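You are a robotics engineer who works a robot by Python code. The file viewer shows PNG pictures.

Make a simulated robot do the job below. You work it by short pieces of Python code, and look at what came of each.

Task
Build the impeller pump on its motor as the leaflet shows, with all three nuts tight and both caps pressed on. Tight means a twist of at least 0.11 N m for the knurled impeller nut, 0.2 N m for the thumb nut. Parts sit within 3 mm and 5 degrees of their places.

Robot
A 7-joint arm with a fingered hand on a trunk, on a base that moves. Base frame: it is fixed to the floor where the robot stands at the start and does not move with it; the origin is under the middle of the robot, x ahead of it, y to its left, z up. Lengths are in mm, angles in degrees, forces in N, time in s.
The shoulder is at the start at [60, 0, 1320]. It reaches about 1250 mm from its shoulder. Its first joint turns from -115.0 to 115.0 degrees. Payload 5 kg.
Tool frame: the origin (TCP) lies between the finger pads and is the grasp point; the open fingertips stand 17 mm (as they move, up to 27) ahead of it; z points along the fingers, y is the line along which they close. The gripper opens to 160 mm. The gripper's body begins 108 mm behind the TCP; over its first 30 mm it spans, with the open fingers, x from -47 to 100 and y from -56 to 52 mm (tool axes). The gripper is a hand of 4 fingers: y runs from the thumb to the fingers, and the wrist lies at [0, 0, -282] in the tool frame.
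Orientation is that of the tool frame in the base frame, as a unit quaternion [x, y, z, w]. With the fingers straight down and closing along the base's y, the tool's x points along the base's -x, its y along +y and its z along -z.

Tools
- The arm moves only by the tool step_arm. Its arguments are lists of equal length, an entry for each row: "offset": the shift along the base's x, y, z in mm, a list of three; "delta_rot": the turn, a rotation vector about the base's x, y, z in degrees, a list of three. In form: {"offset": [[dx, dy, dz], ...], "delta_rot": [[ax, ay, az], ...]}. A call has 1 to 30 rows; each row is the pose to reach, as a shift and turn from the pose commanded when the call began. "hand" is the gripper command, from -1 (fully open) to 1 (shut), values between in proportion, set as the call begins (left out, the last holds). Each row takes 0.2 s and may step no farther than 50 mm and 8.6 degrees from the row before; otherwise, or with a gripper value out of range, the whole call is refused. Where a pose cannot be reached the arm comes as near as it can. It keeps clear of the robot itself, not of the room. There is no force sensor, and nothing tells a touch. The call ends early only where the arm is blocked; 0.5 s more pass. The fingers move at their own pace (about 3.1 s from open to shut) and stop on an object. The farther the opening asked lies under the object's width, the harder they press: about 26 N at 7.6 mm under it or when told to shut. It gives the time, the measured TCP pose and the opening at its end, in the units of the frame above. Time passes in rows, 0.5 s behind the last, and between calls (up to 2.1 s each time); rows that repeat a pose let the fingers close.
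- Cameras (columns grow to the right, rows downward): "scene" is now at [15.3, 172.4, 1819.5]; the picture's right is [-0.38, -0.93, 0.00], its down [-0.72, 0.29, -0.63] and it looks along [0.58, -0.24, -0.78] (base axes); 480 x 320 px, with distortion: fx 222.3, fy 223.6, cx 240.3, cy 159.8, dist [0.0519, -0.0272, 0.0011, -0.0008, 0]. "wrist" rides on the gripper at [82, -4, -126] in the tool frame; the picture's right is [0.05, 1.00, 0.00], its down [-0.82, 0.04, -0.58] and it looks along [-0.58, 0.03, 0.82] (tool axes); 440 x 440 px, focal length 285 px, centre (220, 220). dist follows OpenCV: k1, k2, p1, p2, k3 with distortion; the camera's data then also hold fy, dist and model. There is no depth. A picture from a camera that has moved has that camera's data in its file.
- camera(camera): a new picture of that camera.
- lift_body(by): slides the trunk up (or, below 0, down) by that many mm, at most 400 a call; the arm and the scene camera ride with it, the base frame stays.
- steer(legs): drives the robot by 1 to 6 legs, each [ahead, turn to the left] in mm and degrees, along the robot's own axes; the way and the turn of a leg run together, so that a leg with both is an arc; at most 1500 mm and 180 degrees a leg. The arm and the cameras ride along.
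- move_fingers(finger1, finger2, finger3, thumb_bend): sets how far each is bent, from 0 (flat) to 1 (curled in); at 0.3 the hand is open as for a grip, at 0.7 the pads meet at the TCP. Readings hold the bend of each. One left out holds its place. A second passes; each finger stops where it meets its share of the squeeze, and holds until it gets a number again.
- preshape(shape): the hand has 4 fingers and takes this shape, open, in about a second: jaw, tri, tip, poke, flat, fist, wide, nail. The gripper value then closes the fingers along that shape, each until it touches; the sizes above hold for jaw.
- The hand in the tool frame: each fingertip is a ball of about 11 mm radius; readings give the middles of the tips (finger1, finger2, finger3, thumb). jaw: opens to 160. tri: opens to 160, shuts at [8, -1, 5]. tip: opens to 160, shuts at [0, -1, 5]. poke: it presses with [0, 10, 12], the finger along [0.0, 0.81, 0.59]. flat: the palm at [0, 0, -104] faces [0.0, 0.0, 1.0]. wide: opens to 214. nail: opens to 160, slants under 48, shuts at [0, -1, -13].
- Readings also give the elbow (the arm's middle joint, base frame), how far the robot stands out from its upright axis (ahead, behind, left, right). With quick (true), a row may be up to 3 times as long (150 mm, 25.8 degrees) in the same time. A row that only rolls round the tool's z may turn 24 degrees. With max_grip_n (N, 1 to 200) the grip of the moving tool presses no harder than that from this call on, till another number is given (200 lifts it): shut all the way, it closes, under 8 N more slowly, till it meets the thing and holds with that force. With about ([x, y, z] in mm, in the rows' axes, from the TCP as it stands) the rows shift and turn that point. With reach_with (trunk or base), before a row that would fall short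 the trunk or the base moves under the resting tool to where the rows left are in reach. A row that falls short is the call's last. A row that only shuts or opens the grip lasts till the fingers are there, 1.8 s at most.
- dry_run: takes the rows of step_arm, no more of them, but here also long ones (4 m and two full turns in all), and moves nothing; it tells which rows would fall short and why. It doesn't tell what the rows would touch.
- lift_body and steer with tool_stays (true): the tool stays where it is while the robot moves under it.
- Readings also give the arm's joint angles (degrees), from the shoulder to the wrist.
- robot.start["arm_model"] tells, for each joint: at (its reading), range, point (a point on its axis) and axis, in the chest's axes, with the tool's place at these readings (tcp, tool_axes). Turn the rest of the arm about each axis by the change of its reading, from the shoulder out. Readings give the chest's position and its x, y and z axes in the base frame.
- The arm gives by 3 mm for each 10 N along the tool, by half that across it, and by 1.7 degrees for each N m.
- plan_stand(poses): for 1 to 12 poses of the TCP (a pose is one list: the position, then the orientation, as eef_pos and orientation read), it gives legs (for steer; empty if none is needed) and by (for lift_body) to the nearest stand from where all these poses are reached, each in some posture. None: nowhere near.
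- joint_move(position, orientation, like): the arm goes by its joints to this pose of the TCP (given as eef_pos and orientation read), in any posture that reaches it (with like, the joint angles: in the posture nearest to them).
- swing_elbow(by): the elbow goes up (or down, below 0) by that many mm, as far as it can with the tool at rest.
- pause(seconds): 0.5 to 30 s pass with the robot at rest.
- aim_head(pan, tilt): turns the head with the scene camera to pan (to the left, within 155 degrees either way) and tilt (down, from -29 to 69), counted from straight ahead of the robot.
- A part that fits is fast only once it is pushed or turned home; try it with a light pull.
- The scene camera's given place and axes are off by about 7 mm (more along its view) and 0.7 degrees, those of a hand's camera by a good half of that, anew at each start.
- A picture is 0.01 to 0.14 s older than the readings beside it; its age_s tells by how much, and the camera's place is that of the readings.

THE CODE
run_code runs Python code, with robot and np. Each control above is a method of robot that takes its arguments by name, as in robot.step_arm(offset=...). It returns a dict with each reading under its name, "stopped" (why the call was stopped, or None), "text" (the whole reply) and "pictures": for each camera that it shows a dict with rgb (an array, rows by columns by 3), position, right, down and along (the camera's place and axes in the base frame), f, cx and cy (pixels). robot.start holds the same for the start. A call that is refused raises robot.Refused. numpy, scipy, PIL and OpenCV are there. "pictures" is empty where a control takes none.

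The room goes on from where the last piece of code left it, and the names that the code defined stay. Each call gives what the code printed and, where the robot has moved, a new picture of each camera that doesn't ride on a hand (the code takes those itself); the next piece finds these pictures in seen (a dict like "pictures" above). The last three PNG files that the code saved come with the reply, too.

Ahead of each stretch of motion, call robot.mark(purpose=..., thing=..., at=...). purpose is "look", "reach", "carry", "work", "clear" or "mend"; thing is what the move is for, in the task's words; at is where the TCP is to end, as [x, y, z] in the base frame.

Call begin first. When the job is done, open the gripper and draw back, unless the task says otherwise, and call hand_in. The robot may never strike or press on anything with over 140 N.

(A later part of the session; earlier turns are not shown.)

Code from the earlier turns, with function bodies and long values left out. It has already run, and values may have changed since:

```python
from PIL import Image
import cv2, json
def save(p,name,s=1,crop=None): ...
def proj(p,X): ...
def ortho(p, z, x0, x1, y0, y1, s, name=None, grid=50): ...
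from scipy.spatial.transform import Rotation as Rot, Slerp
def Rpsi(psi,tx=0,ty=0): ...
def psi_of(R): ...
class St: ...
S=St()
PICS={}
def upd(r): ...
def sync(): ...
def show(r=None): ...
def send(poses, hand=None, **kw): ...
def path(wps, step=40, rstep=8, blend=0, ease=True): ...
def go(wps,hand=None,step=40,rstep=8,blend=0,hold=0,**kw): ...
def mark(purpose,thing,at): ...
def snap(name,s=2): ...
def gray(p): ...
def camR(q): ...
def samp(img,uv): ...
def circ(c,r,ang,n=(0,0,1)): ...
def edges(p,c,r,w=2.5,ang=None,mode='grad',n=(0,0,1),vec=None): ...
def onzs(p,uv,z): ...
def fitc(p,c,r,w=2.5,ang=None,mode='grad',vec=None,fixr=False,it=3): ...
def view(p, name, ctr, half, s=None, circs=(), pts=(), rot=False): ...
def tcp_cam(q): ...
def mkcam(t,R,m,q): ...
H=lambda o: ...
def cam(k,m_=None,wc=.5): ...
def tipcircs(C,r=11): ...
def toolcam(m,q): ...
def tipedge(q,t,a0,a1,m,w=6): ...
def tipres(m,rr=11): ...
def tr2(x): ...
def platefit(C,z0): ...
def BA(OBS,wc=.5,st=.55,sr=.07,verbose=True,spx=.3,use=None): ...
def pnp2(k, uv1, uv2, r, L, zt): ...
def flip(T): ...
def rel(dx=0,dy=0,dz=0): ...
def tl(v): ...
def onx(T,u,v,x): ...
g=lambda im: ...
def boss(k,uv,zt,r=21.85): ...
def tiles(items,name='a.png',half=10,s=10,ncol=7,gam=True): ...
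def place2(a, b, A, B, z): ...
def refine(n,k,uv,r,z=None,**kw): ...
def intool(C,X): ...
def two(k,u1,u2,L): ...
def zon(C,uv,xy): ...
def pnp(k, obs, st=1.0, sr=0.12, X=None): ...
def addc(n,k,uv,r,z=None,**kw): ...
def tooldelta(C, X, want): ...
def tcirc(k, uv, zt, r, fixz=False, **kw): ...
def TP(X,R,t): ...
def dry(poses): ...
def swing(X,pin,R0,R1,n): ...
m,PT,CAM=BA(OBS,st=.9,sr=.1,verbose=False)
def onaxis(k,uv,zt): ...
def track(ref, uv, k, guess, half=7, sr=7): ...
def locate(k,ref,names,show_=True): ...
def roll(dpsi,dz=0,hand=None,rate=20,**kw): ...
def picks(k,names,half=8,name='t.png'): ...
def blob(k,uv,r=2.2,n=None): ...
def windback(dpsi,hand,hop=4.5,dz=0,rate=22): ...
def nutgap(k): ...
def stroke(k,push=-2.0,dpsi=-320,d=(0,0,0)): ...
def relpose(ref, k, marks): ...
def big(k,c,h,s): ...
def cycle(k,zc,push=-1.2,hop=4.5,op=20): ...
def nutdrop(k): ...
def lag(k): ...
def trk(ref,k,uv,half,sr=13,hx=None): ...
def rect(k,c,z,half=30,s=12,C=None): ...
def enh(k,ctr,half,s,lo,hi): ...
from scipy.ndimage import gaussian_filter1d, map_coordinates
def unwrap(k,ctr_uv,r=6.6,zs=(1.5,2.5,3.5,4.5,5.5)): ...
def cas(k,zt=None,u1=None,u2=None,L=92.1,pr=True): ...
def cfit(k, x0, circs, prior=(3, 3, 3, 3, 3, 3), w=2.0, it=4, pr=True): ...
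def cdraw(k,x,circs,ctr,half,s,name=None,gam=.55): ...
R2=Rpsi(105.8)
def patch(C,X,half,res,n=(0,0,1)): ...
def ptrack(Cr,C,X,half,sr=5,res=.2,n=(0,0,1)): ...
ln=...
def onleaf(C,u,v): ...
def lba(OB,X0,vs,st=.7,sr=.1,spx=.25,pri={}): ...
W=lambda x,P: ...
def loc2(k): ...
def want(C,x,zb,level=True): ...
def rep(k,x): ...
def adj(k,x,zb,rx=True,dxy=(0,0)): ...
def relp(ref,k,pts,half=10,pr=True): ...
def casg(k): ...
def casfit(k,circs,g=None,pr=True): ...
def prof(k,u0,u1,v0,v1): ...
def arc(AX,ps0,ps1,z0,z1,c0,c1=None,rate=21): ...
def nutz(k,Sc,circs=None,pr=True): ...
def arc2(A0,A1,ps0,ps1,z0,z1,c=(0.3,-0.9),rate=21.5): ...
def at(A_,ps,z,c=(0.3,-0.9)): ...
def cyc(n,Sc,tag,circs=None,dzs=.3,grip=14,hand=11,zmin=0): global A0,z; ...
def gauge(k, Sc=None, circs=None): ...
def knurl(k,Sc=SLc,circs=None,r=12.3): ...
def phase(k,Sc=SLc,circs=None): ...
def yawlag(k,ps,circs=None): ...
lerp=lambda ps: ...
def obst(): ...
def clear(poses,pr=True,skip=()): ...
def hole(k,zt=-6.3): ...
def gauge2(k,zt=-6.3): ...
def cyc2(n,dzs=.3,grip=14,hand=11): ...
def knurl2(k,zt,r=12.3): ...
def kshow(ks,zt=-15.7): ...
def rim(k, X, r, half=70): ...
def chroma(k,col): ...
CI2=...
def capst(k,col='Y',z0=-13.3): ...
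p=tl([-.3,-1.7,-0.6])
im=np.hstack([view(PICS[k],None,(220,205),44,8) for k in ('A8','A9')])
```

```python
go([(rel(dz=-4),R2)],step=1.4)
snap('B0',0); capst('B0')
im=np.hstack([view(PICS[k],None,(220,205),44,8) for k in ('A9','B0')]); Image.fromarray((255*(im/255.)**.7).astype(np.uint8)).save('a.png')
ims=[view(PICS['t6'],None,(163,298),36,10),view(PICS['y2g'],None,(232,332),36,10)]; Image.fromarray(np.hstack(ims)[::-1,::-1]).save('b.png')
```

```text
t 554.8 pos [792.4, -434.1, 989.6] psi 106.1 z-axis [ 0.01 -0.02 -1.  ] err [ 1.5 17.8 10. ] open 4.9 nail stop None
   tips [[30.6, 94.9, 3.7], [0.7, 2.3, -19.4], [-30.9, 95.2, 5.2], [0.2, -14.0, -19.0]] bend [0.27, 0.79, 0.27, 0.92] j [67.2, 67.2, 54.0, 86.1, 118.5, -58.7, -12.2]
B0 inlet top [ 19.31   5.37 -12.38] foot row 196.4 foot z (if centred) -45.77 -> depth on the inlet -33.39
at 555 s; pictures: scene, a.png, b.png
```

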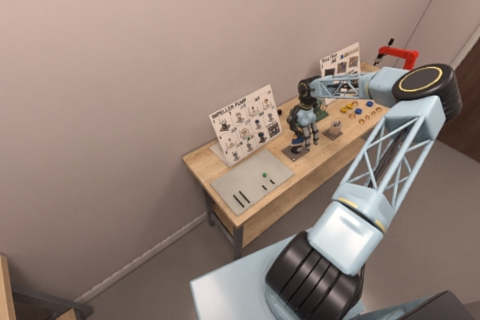

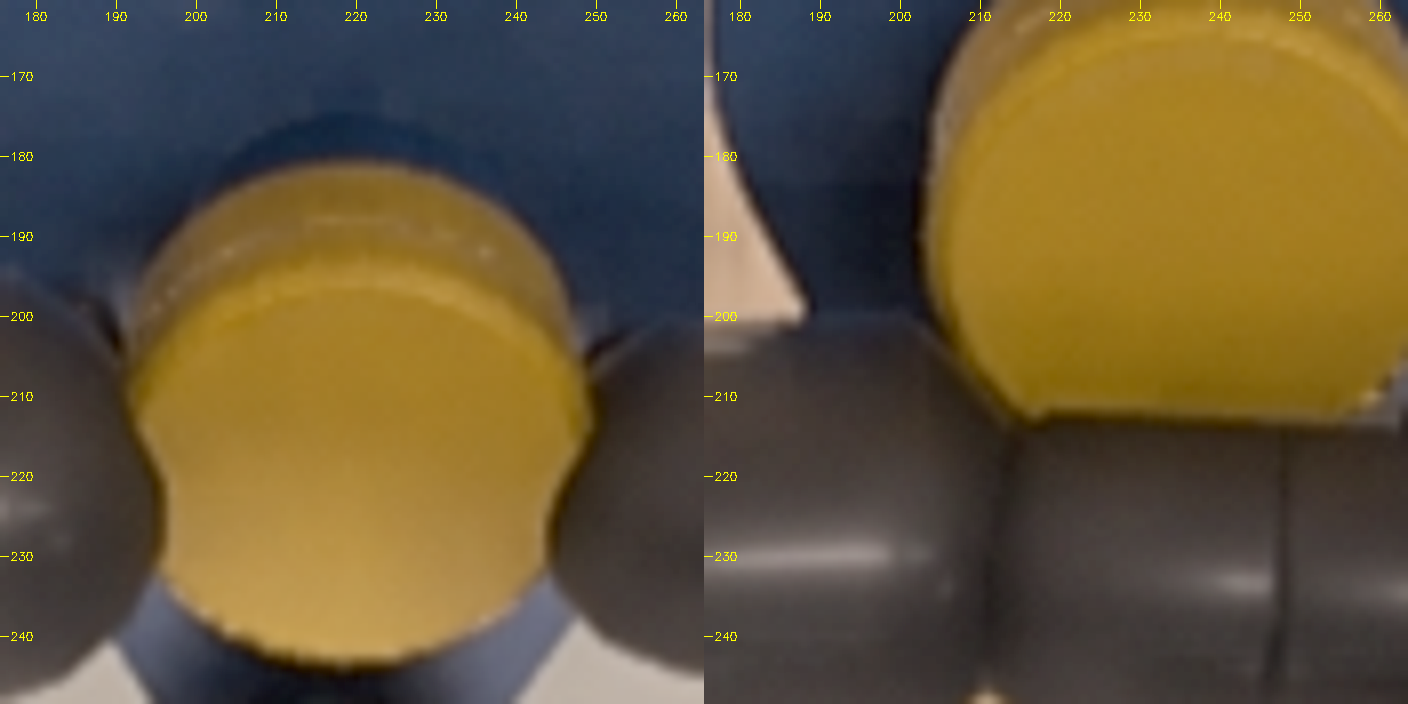

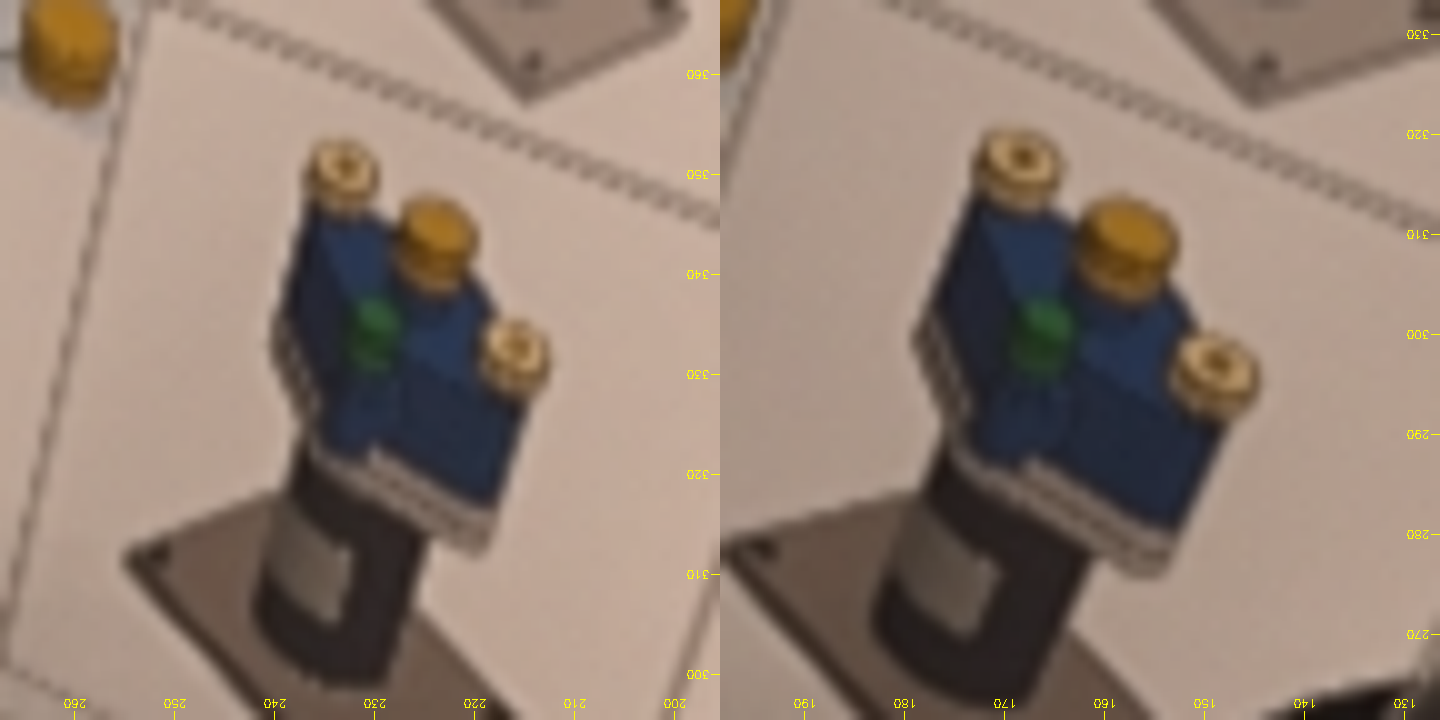

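```python
mark('mend','yellow cap',[792.4,-432,1012])
p=np.array([791.3,-432.5,990.0])
send([(S.cp*.4+p*.6,R2),(p,R2),(p+[0,1,3],R2)]); show()
snap('B1'); xr=casfit('B1',CI2); print(np.round(W(xr,[0,0,-20]),2))
```

```text
t 555.9 pos [791.7, -431.0, 994.2] psi 105.9 z-axis [ 0. -0. -1.] err [0.4 0.5 1.2] open 0.1 nail stop None
   tips [[30.6, 94.9, 3.7], [-0.1, 2.9, -15.0], [-30.9, 95.2, 5.2], [0.0, -10.7, -15.5]] bend [0.27, 0.78, 0.27, 0.88] j [67.3, 66.9, 54.7, 86.6, 119.5, -59.5, -12.4]
B1 pose [21.35  4.15 11.91 -0.06 -0.05 -0.32] sd [0.03 0.02 0.06 0.06 0.07 0.03] dr [ 0.05 -0.01 -0.04 -0.18  0.18  0.15] res 0.25
[21.37  4.13 -8.09]
at 556 s; pictures: scene, w_B1.png
```

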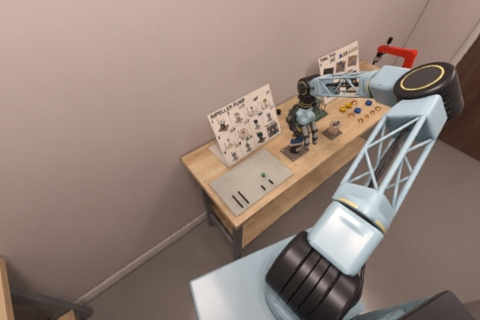

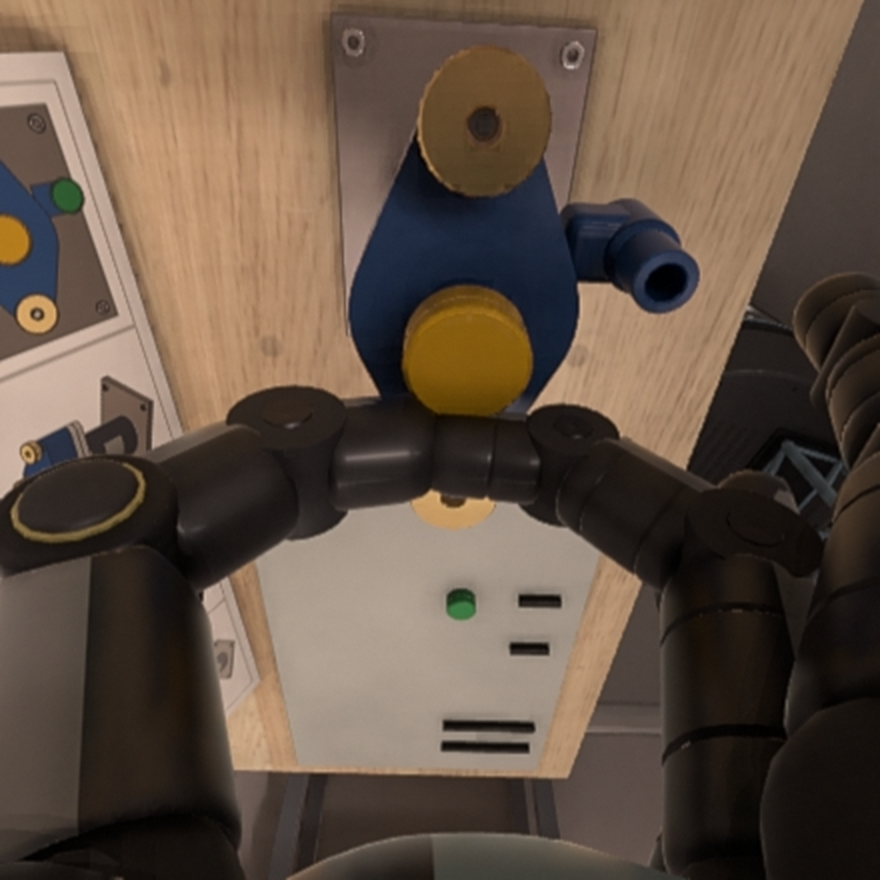

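```python
def capfit(k,ctr,xr,col,rt,ro,H_,hs=np.arange(0,9,.1)):
    T=toolcam(m,PICS[k]); a=np.asarray(PICS[chroma(k,col)]['rgb'])[...,0]; G=np.hypot(cv2.Sobel(cv2.GaussianBlur(a,(0,0),.7),-1,1,0),cv2.Sobel(cv2.GaussianBlur(a,(0,0),.7),-1,0,1))
    o=Rot.from_rotvec(np.radians(xr[3:])).inv().apply(T['position']-xr[:3])-ctr; a0=np.degrees(np.arctan2(o[1],o[0]))
    def sc(h,z,r,an):
        an=np.radians(an+a0); u=proj(T,W(xr,np.array(ctr)+np.stack([r*np.cos(an),r*np.sin(an),z-h+0*an],1))); return np.sqrt(map_coordinates(G,[u[:,1],u[:,0]],order=1)).mean()
    f=[sc(h,H_,ro,np.arange(-55,56,5.)) for h in hs]; t=[sc(h,1.0,rt,np.arange(125,236,5.)) for h in hs]
    return round(hs[np.argmax(f)],1),round(hs[np.argmax(t)],1)
for k in ['A7','A8','A9','B1']:
    xr=casfit(k,CI2,pr=False); print(k,'cap top above the inlet (by foot, by far edge)',capfit(k,np.array([0,0,-20.]),xr,'Y',13.9,14.15,12.5,np.arange(0,13,.1)))
# leaflet panel, rectified
P0=onleaf(cam('t6'),163,300); e1=np.array([.319,-.948,0]); e2=np.cross(ln,e1); e2*=np.sign(e2[2]); print(P0)
ims=[]
for k in ['t6','u5g','o7','r7','B1','y2g']:
    C=cam(k); xs=np.arange(-32,32,.14); U,V=np.meshgrid(xs,-xs); P=P0+U.reshape(-1,1)*e1+V.reshape(-1,1)*e2
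    uv=proj(C,P).astype(np.float32).reshape(U.shape+(2,)); im=cv2.remap(np.asarray(C['rgb']).astype(np.uint8),uv[...,0],uv[...,1],cv2.INTER_CUBIC); ims.append((255*(im/255.)**.6).astype(np.uint8))
Image.fromarray(np.vstack([np.hstack(ims[:3]),np.hstack(ims[3:])])).save('a.png')
```

```text
A7 cap top above the inlet (by foot, by far edge) (np.float64(11.1), np.float64(12.9))
A8 cap top above the inlet (by foot, by far edge) (np.float64(5.6), np.float64(8.5))
A9 cap top above the inlet (by foot, by far edge) (np.float64(5.9), np.float64(8.1))
B1 cap top above the inlet (by foot, by far edge) (np.float64(6.0), np.float64(6.8))
[ 937.84 -290.15  912.81]
at 556 s; pictures: a.png
```

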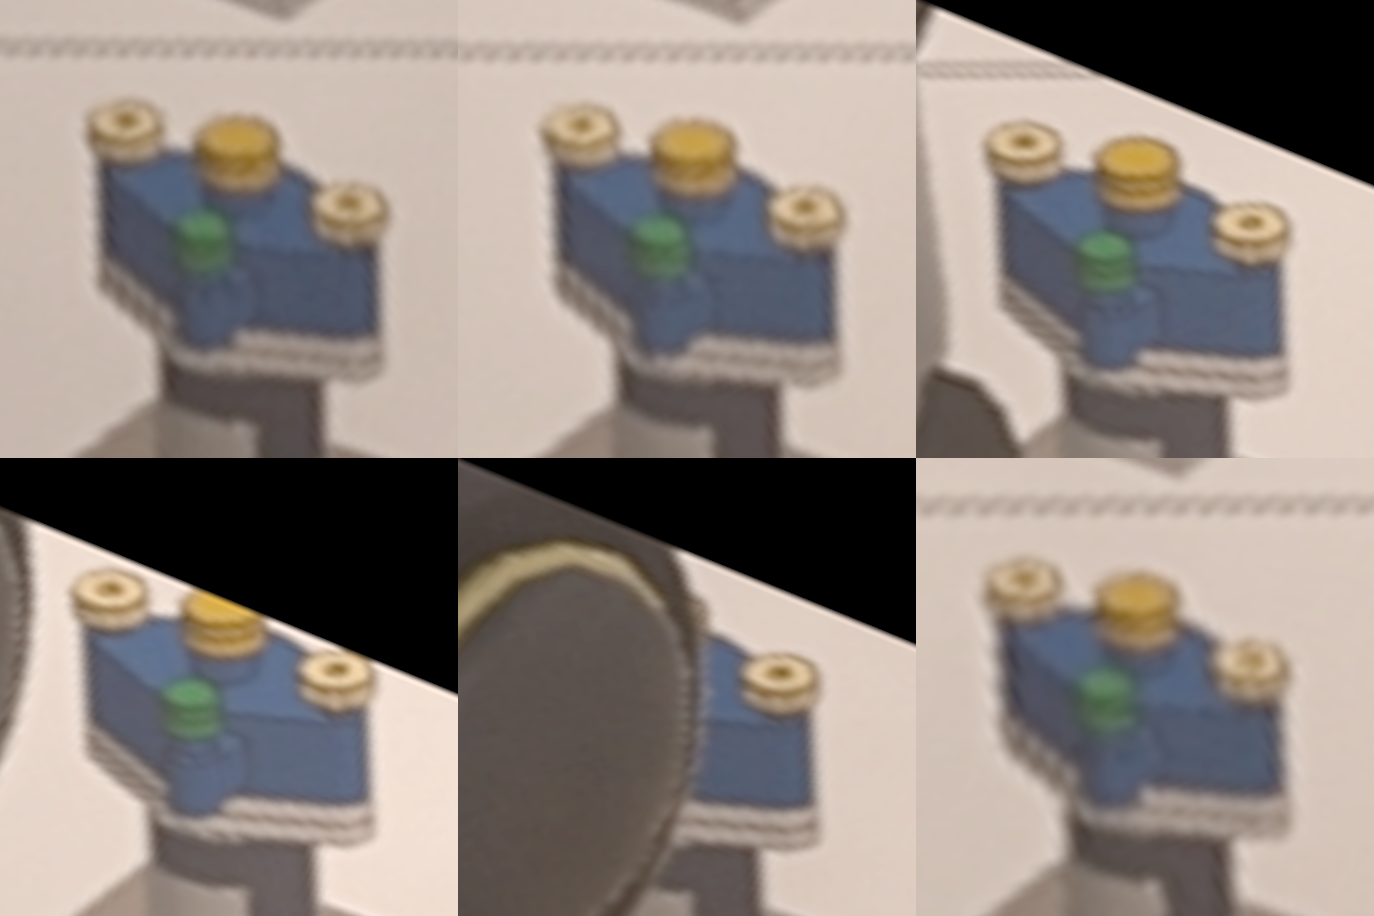

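```python
ims=[]
for k in ['o7','s0']:
    C=cam(k); xs=np.arange(-24,24,.06); U,V=np.meshgrid(xs,-xs); P=P0+(U.reshape(-1,1)+0)*e1+(V.reshape(-1,1)+0)*e2
    uv=proj(C,P).astype(np.float32).reshape(U.shape+(2,)); im=cv2.remap(np.asarray(C['rgb']).astype(np.uint8),uv[...,0],uv[...,1],cv2.INTER_LANCZOS4); im=(255*(im/255.)**.55).astype(np.uint8)
    for v in range(0,800,50): cv2.line(im,(0,v),(10,v),(255,0,0),1); cv2.putText(im,str(v),(12,v+4),0,.4,(255,0,0),1); cv2.line(im,(v,0),(v,10),(255,0,0),1); cv2.putText(im,str(v),(v-10,22),0,.4,(255,0,0),1)
    ims.append(im)
Image.fromarray(np.hstack(ims)).save('a.png')
```

```text
at 556 s; pictures: a.png
```

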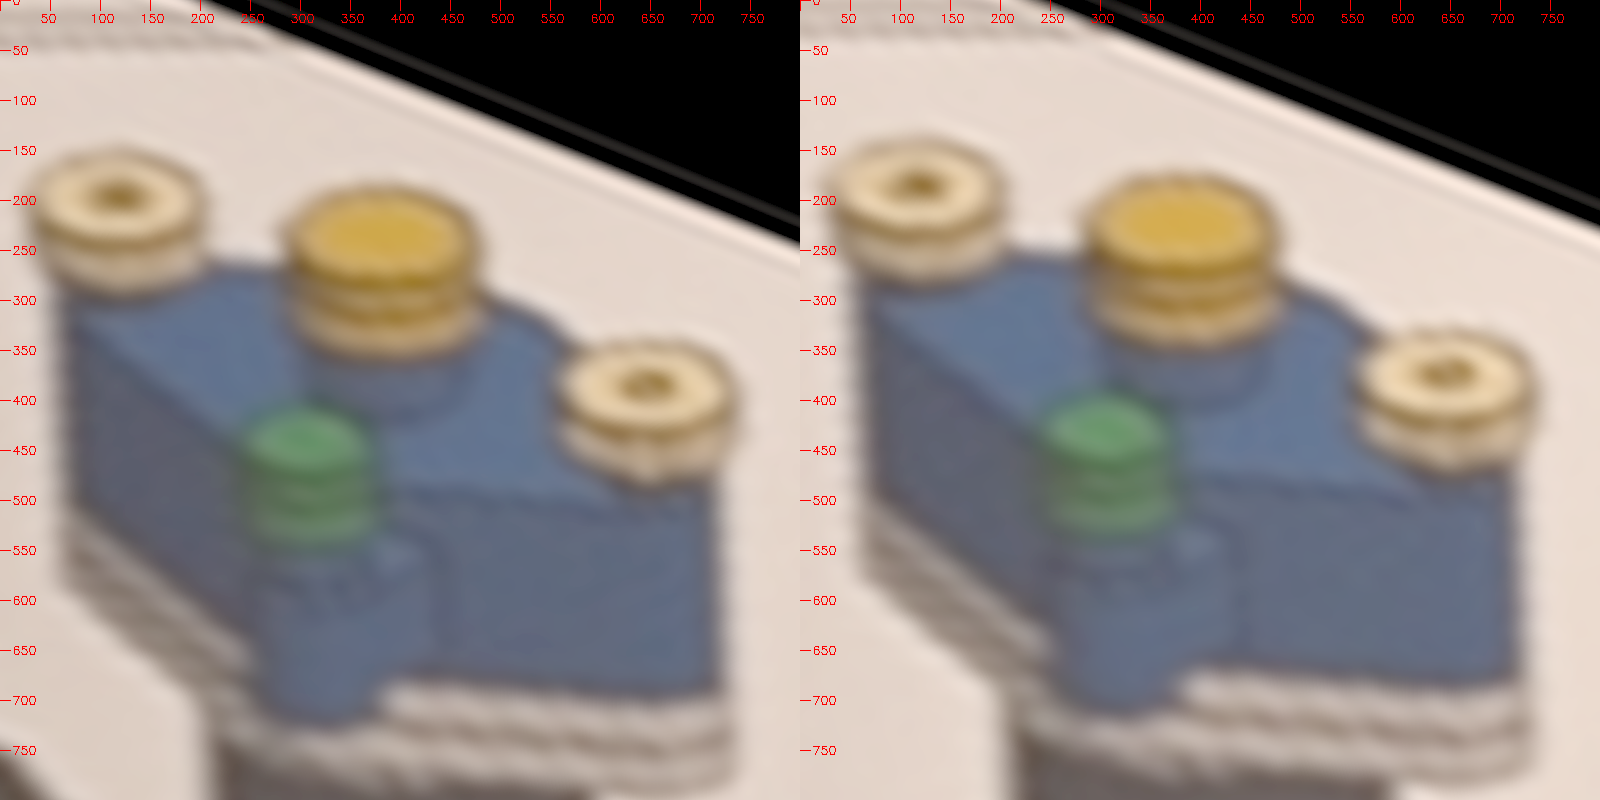

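```python
import inspect
print(S.cp,S.p,psi_of(S.R))
snap('n0',2)
r=robot.camera(camera='scene'); sc=r['pictures']['scene']; save(sc,'scene.png',2)
show()
```

```text
[ 791.3 -431.5  993. ] [ 791.7 -431.   994.2] 105.93922078864273
t 555.9 pos [791.7, -431.0, 994.2] psi 105.9 z-axis [ 0. -0. -1.] err [0.4 0.5 1.2] open 0.1 nail stop None
   tips [[30.6, 94.9, 3.7], [-0.1, 2.9, -15.0], [-30.9, 95.2, 5.2], [0.0, -10.7, -15.5]] bend [0.27, 0.78, 0.27, 0.88] j [67.3, 66.9, 54.7, 86.6, 119.5, -59.5, -12.4]
at 556 s; pictures: w_n0.png, scene.png
```

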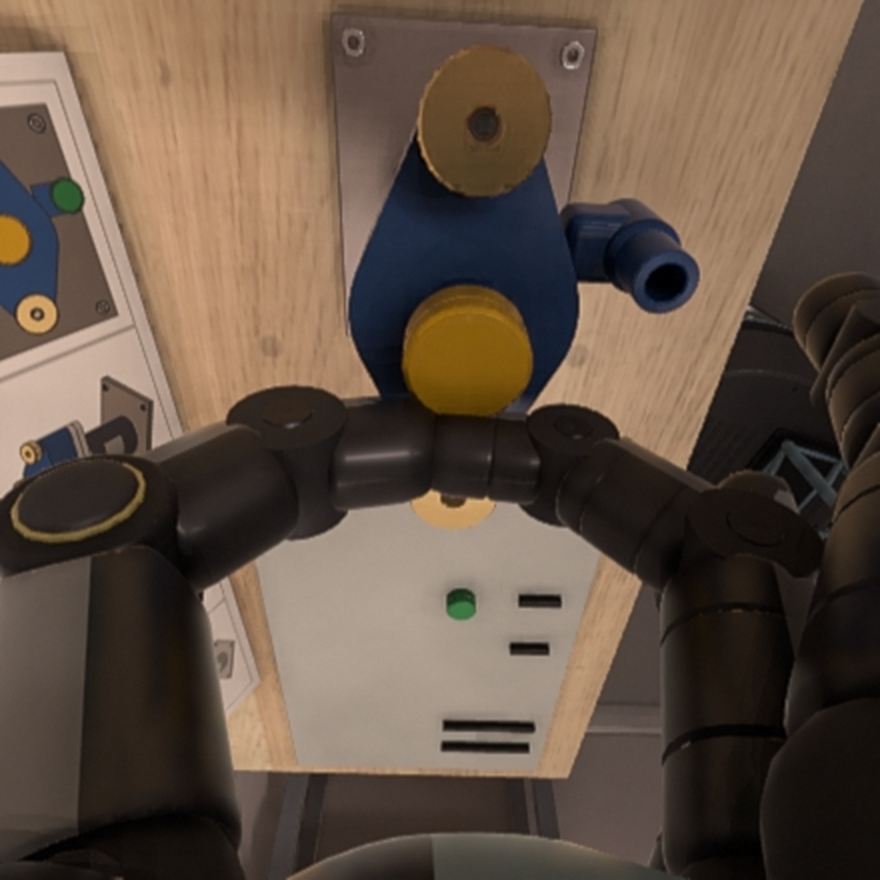

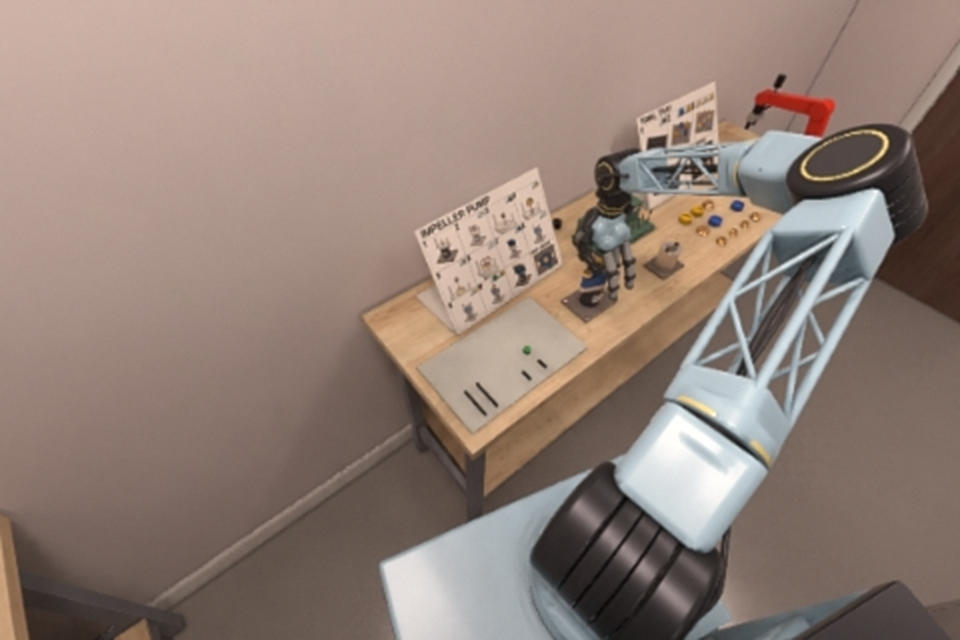

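```python
it=capst('n0')
d=S.R.apply([it[0]-0.0,it[1]+3.9,0]); T1=S.p+d; print(T1)
tx,ty=T1[0]-.2,T1[1]-.3
mark('work','yellow cap',[tx,ty,1004])
wp=[(rel(0,1,18),R2),([tx,ty,1013],R2),([tx,ty,1008],R2)]
go(wp,step=12,blend=3)
snap('n1',2); it=capst('n1')
```

```text
n0 inlet top [21.48  4.06 -8.19] foot row 196.3 foot z (if centred) -49.34 -> depth on the inlet -41.15
[ 789.95 -453.84  994.2 ]
t 557.3 pos [790.1, -455.0, 1008.4] psi 105.8 z-axis [ 0.  0. -1.] err [ 0.4 -0.9  0.4] open 0.1 nail stop None
   tips [[30.1, 94.0, 5.7], [-0.6, 3.1, -13.7], [-30.3, 93.9, 5.1], [0.0, -10.7, -15.5]] bend [0.27, 0.78, 0.27, 0.86] j [68.4, 66.8, 55.4, 84.1, 120.6, -61.3, -15.3]
n1 inlet top [-0.76 -2.84  6.66] foot row 172.0 foot z (if centred) 13.15 -> depth on the inlet 6.48
at 557 s; pictures: scene, w_n1.png
```

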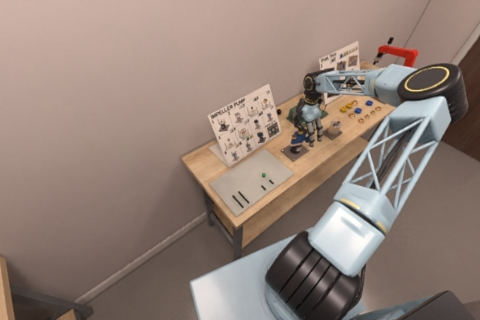

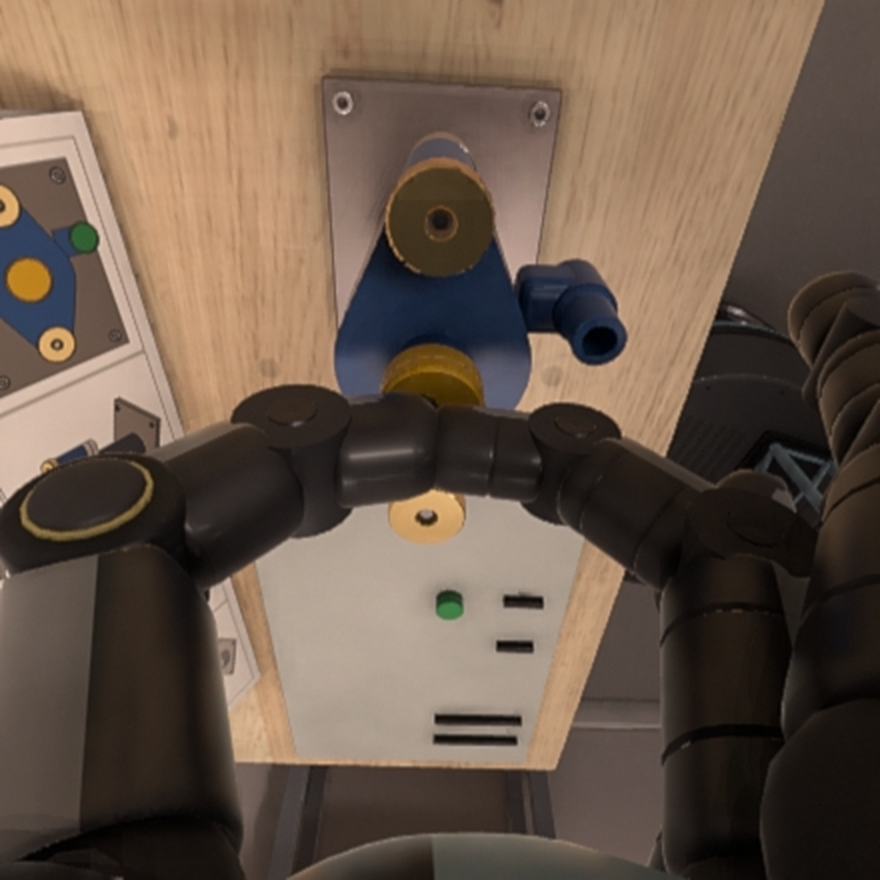

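```python
x,y=S.cp[:2]
send([([x,y,z],R2) for z in (1005,1002,999)]); show(); snap('n2',2); it=capst('n2')
```

```text
t 558.3 pos [790.9, -454.2, 1005.4] psi 105.8 z-axis [ 0.01  0.   -1.  ] err [ 1.2 -0.1  6.4] open 0.1 nail stop None
   tips [[30.1, 94.0, 5.7], [-0.4, 3.1, -14.8], [-30.3, 93.9, 5.1], [0.5, -9.6, -15.3]] bend [0.27, 0.78, 0.27, 0.87] j [68.4, 67.1, 55.2, 84.2, 120.3, -60.7, -15.1]
n2 inlet top [-1.13 -2.14  3.12] foot row 175.1 foot z (if centred) 10.25 -> depth on the inlet 7.12
at 558 s; pictures: scene, w_n2.png
```

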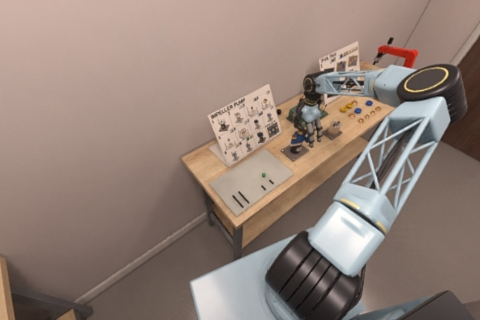

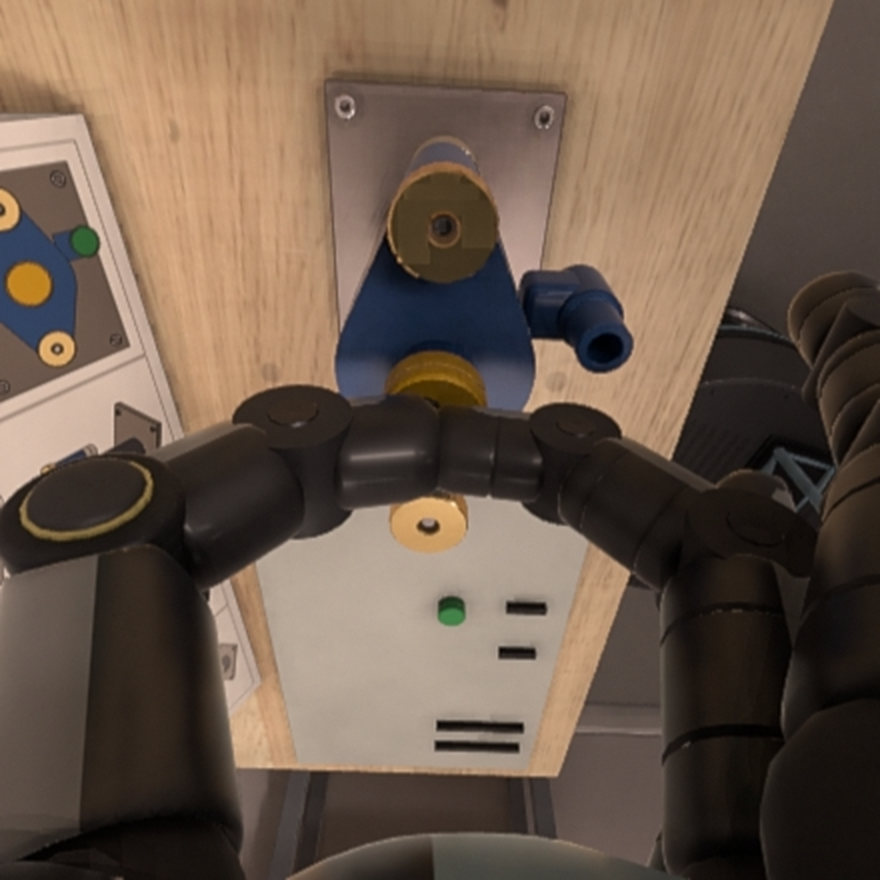

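```python
send([([x,y,z],R2) for z in (996,993)]); show(); snap('n3',2); it=capst('n3')
```

```text
t 558.9 pos [791.9, -454.4, 1003.2] psi 105.8 z-axis [ 0.01  0.   -1.  ] err [ 2.2 -0.3 10.2] open 0.1 nail stop None
   tips [[30.1, 94.0, 5.7], [-0.4, 3.1, -14.8], [-30.3, 93.9, 5.1], [-0.4, -10.5, -16.1]] bend [0.27, 0.78, 0.27, 0.88] j [68.3, 67.2, 55.2, 84.1, 120.2, -60.5, -15.1]
n3 inlet top [-0.86 -1.49  2.11] foot row 175.8 foot z (if centred) 8.90 -> depth on the inlet 6.79
at 559 s; pictures: scene, w_n3.png
```

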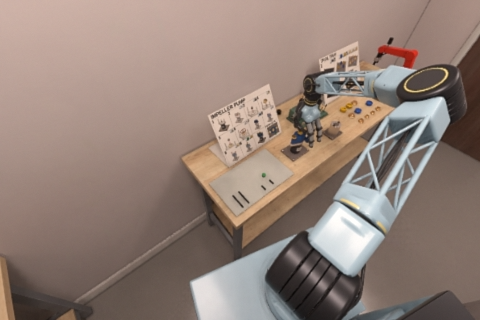

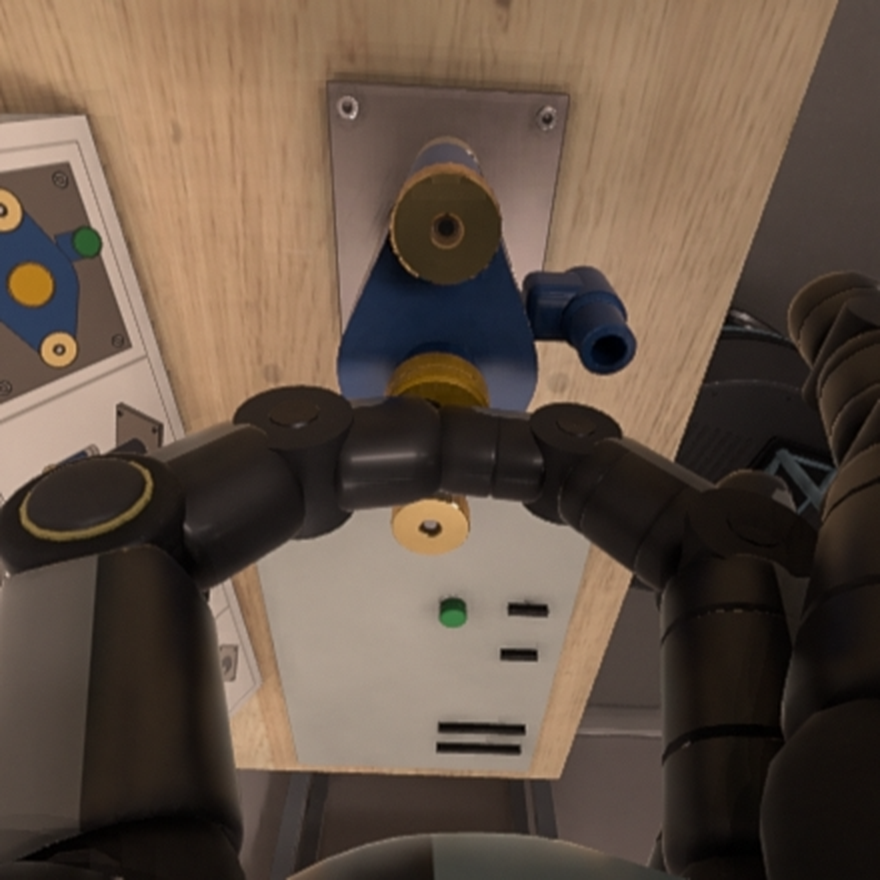

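```python
mark('work','yellow cap',[792.1,-453.2,994.5])
send([([790.6,-453.8,1003],R2),([791.6,-453.4,1010],R2)]); show()
send([([791.8,-453.3,1011],R2)]*3+[([791.8,-453.3,1010.5],R2)],hand=H(42),max_grip_n=200); show()
snap('n4',2); xr=casfit('n4',CI2); it=W(xr,[0,0,-20]); print(it)
```

```text
t 559.7 pos [791.9, -453.8, 1009.6] psi 105.8 z-axis [ 0. -0. -1.] err [ 0.3 -0.4 -0.4] open 0.1 nail stop None
   tips [[30.1, 94.0, 5.7], [-0.2, 3.1, -13.9], [-30.3, 93.9, 5.1], [-0.3, -9.9, -15.3]] bend [0.27, 0.78, 0.27, 0.87] j [68.3, 66.7, 55.4, 84.1, 120.7, -61.4, -15.2]
t 561.0 pos [791.8, -453.3, 1011.2] psi 105.8 z-axis [ 0. -0. -1.] err [0.  0.  0.7] open 40.2 nail stop None
   tips [[29.9, 123.2, -12.9], [-0.2, 30.9, -10.3], [-30.4, 124.6, -15.5], [0.0, -34.5, -14.1]] bend [0.02, 0.64, 0.01, 0.5] j [68.2, 66.7, 55.5, 84.1, 120.8, -61.5, -15.2]
n4 pose [ 0.44 -0.76 29.63  0.2   0.02 -0.35] sd [0.05 0.02 0.08 0.08 0.05 0.02] dr [-0.12 -0.05  0.07 -0.14 -0.1   0.1 ] res 0.26
[ 0.43 -0.69  9.63]
at 561 s; pictures: scene, w_n4.png
```

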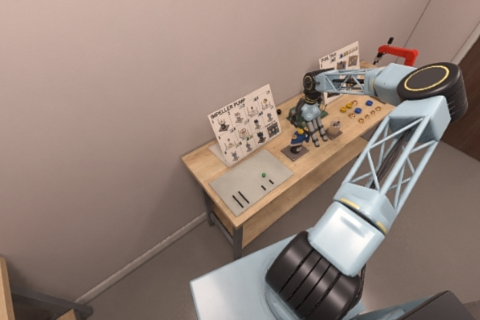

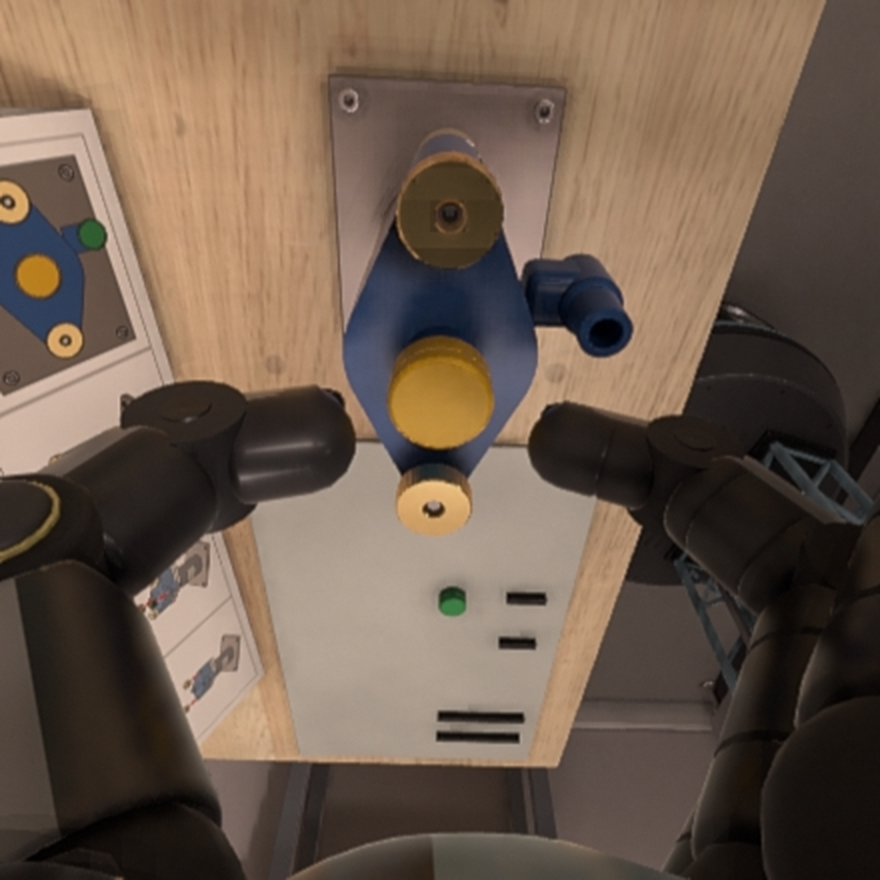

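```python
x,y=791.8,-453.3
send([([x,y,z],R2) for z in (1004,997.5,994.6)]); show()
send([([x,y,994.4],R2)]*2,hand=1,max_grip_n=10); show()
snap('n5',2); it=capst('n5')
```

```text
t 561.8 pos [792.7, -453.0, 995.8] psi 105.8 z-axis [ 0. -0. -1.] err [0.9 0.3 1.2] open 40.3 nail stop None
   tips [[29.9, 123.2, -12.9], [-0.2, 30.9, -10.3], [-30.4, 124.6, -15.5], [0.0, -34.5, -14.1]] bend [0.02, 0.64, 0.01, 0.5] j [67.9, 67.7, 54.7, 83.8, 120.1, -60.6, -15.0]
t 563.5 pos [792.4, -453.3, 995.3] psi 105.8 z-axis [ 0.  0. -1.] err [0.6 0.  0.9] open 23.4 nail stop None
   tips [[30.5, 108.5, -2.2], [-0.6, 21.2, -11.8], [-30.2, 109.3, -1.8], [0.3, -25.0, -14.3]] bend [0.14, 0.7, 0.15, 0.54] j [67.9, 67.8, 54.7, 83.8, 120.0, -60.5, -15.0]
n5 inlet top [-0.92 -0.85 -6.8 ] foot row 183.7 foot z (if centred) 0.42 -> depth on the inlet 7.23
at 564 s; pictures: scene, w_n5.png
```

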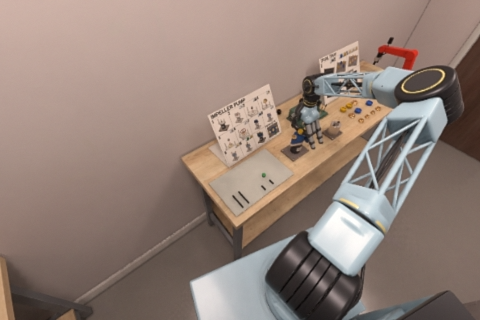

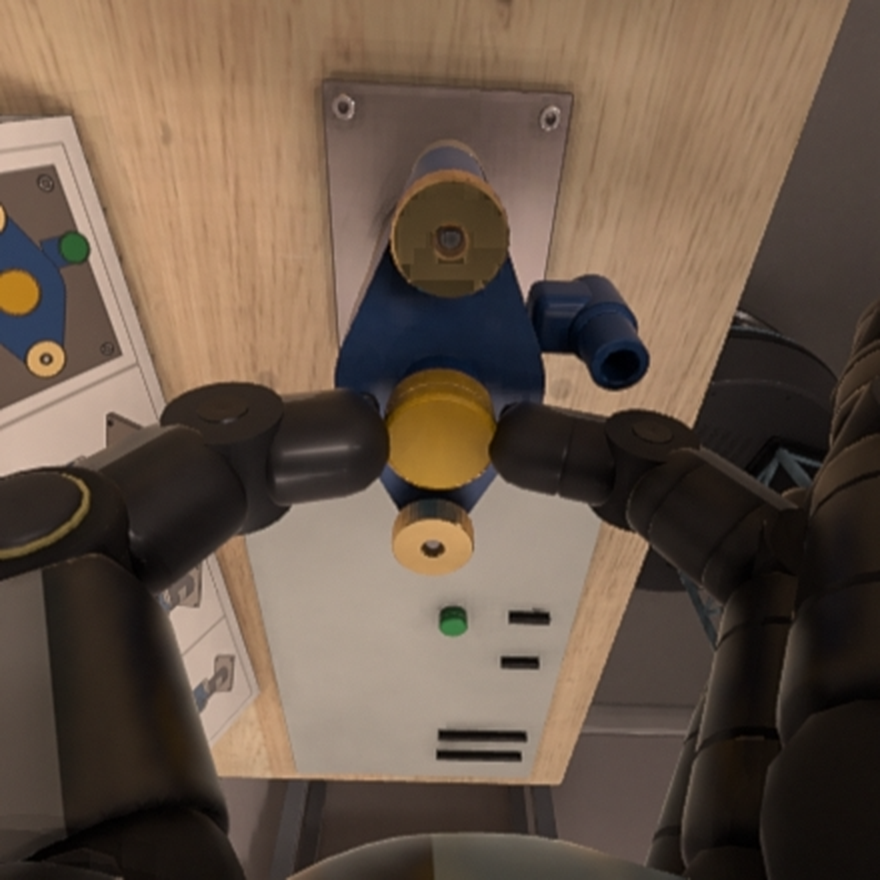

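```python
send([([x,y,996.3],R2),([x,y,997.6],R2)]); show()
snap('n6',2); it=capst('n6')
a=np.hstack([view(PICS[k],None,(220,205),45,8) for k in('n5','n6')]); Image.fromarray(a).save('cmp.png')
```

```text
t 564.4 pos [792.5, -453.9, 996.3] psi 105.8 z-axis [ 0. -0. -1.] err [ 0.7 -0.6 -1.3] open 21.7 nail stop None
   tips [[30.1, 103.0, 0.4], [-0.6, 21.2, -11.8], [-29.9, 102.3, 1.8], [0.3, -25.0, -14.3]] bend [0.2, 0.7, 0.21, 0.54] j [68.0, 67.6, 54.8, 83.9, 120.1, -60.6, -15.0]
n6 inlet top [-0.81 -1.02 -5.14] foot row 182.6 foot z (if centred) 1.36 -> depth on the inlet 6.50
at 564 s; pictures: scene, w_n6.png, cmp.png
```

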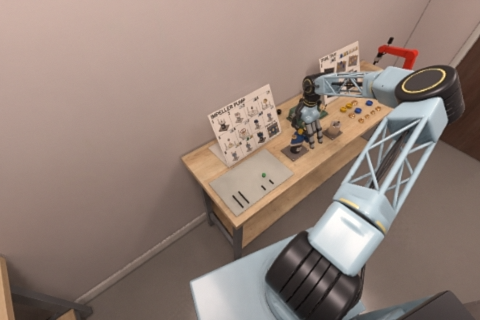

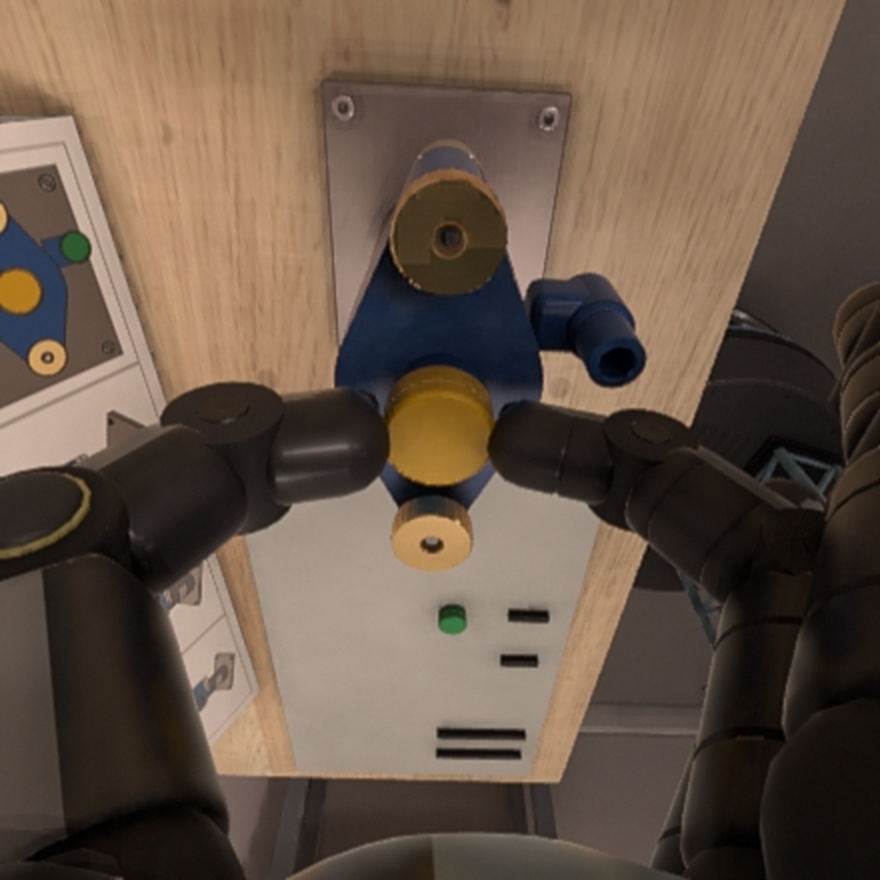

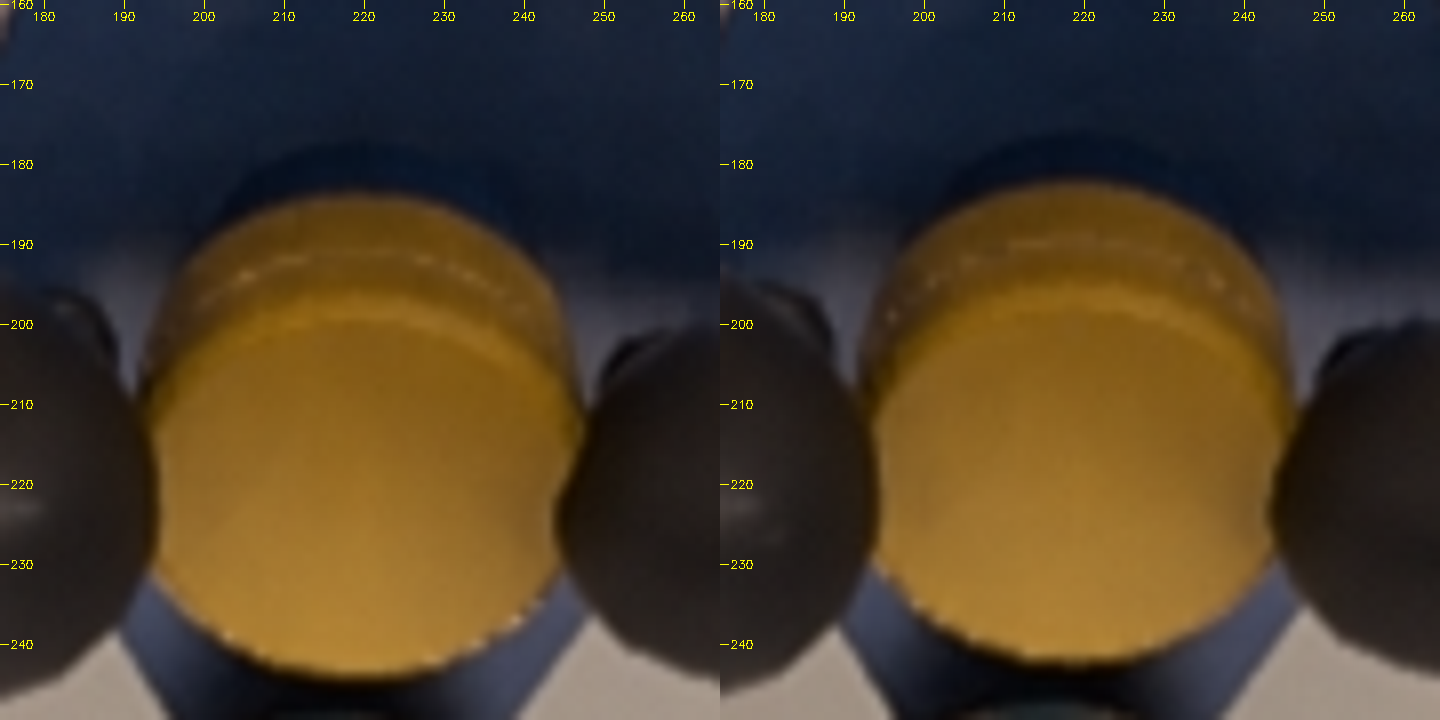

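```python
send([([x,y,999.6],R2)]); show()
snap('n7',2); it=capst('n7')
a=np.hstack([view(PICS[k],None,(220,205),45,6) for k in('n5','n6','n7')]); Image.fromarray(a).save('cmp.png')
```

```text
t 565.0 pos [794.8, -454.0, 999.7] psi 105.8 z-axis [ 0. -0. -1.] err [ 3.  -0.7  0.1] open 21.6 nail stop None
   tips [[30.4, 100.6, 2.6], [0.3, 19.9, -12.4], [-30.6, 96.5, 3.6], [-0.3, -26.4, -14.0]] bend [0.22, 0.71, 0.26, 0.54] j [67.9, 67.4, 55.0, 83.8, 120.2, -60.9, -15.1]
n7 inlet top [-0.57 -0.05 -1.39] foot row 182.7 foot z (if centred) 0.80 -> depth on the inlet 2.20
at 565 s; pictures: scene, w_n7.png, cmp.png
```

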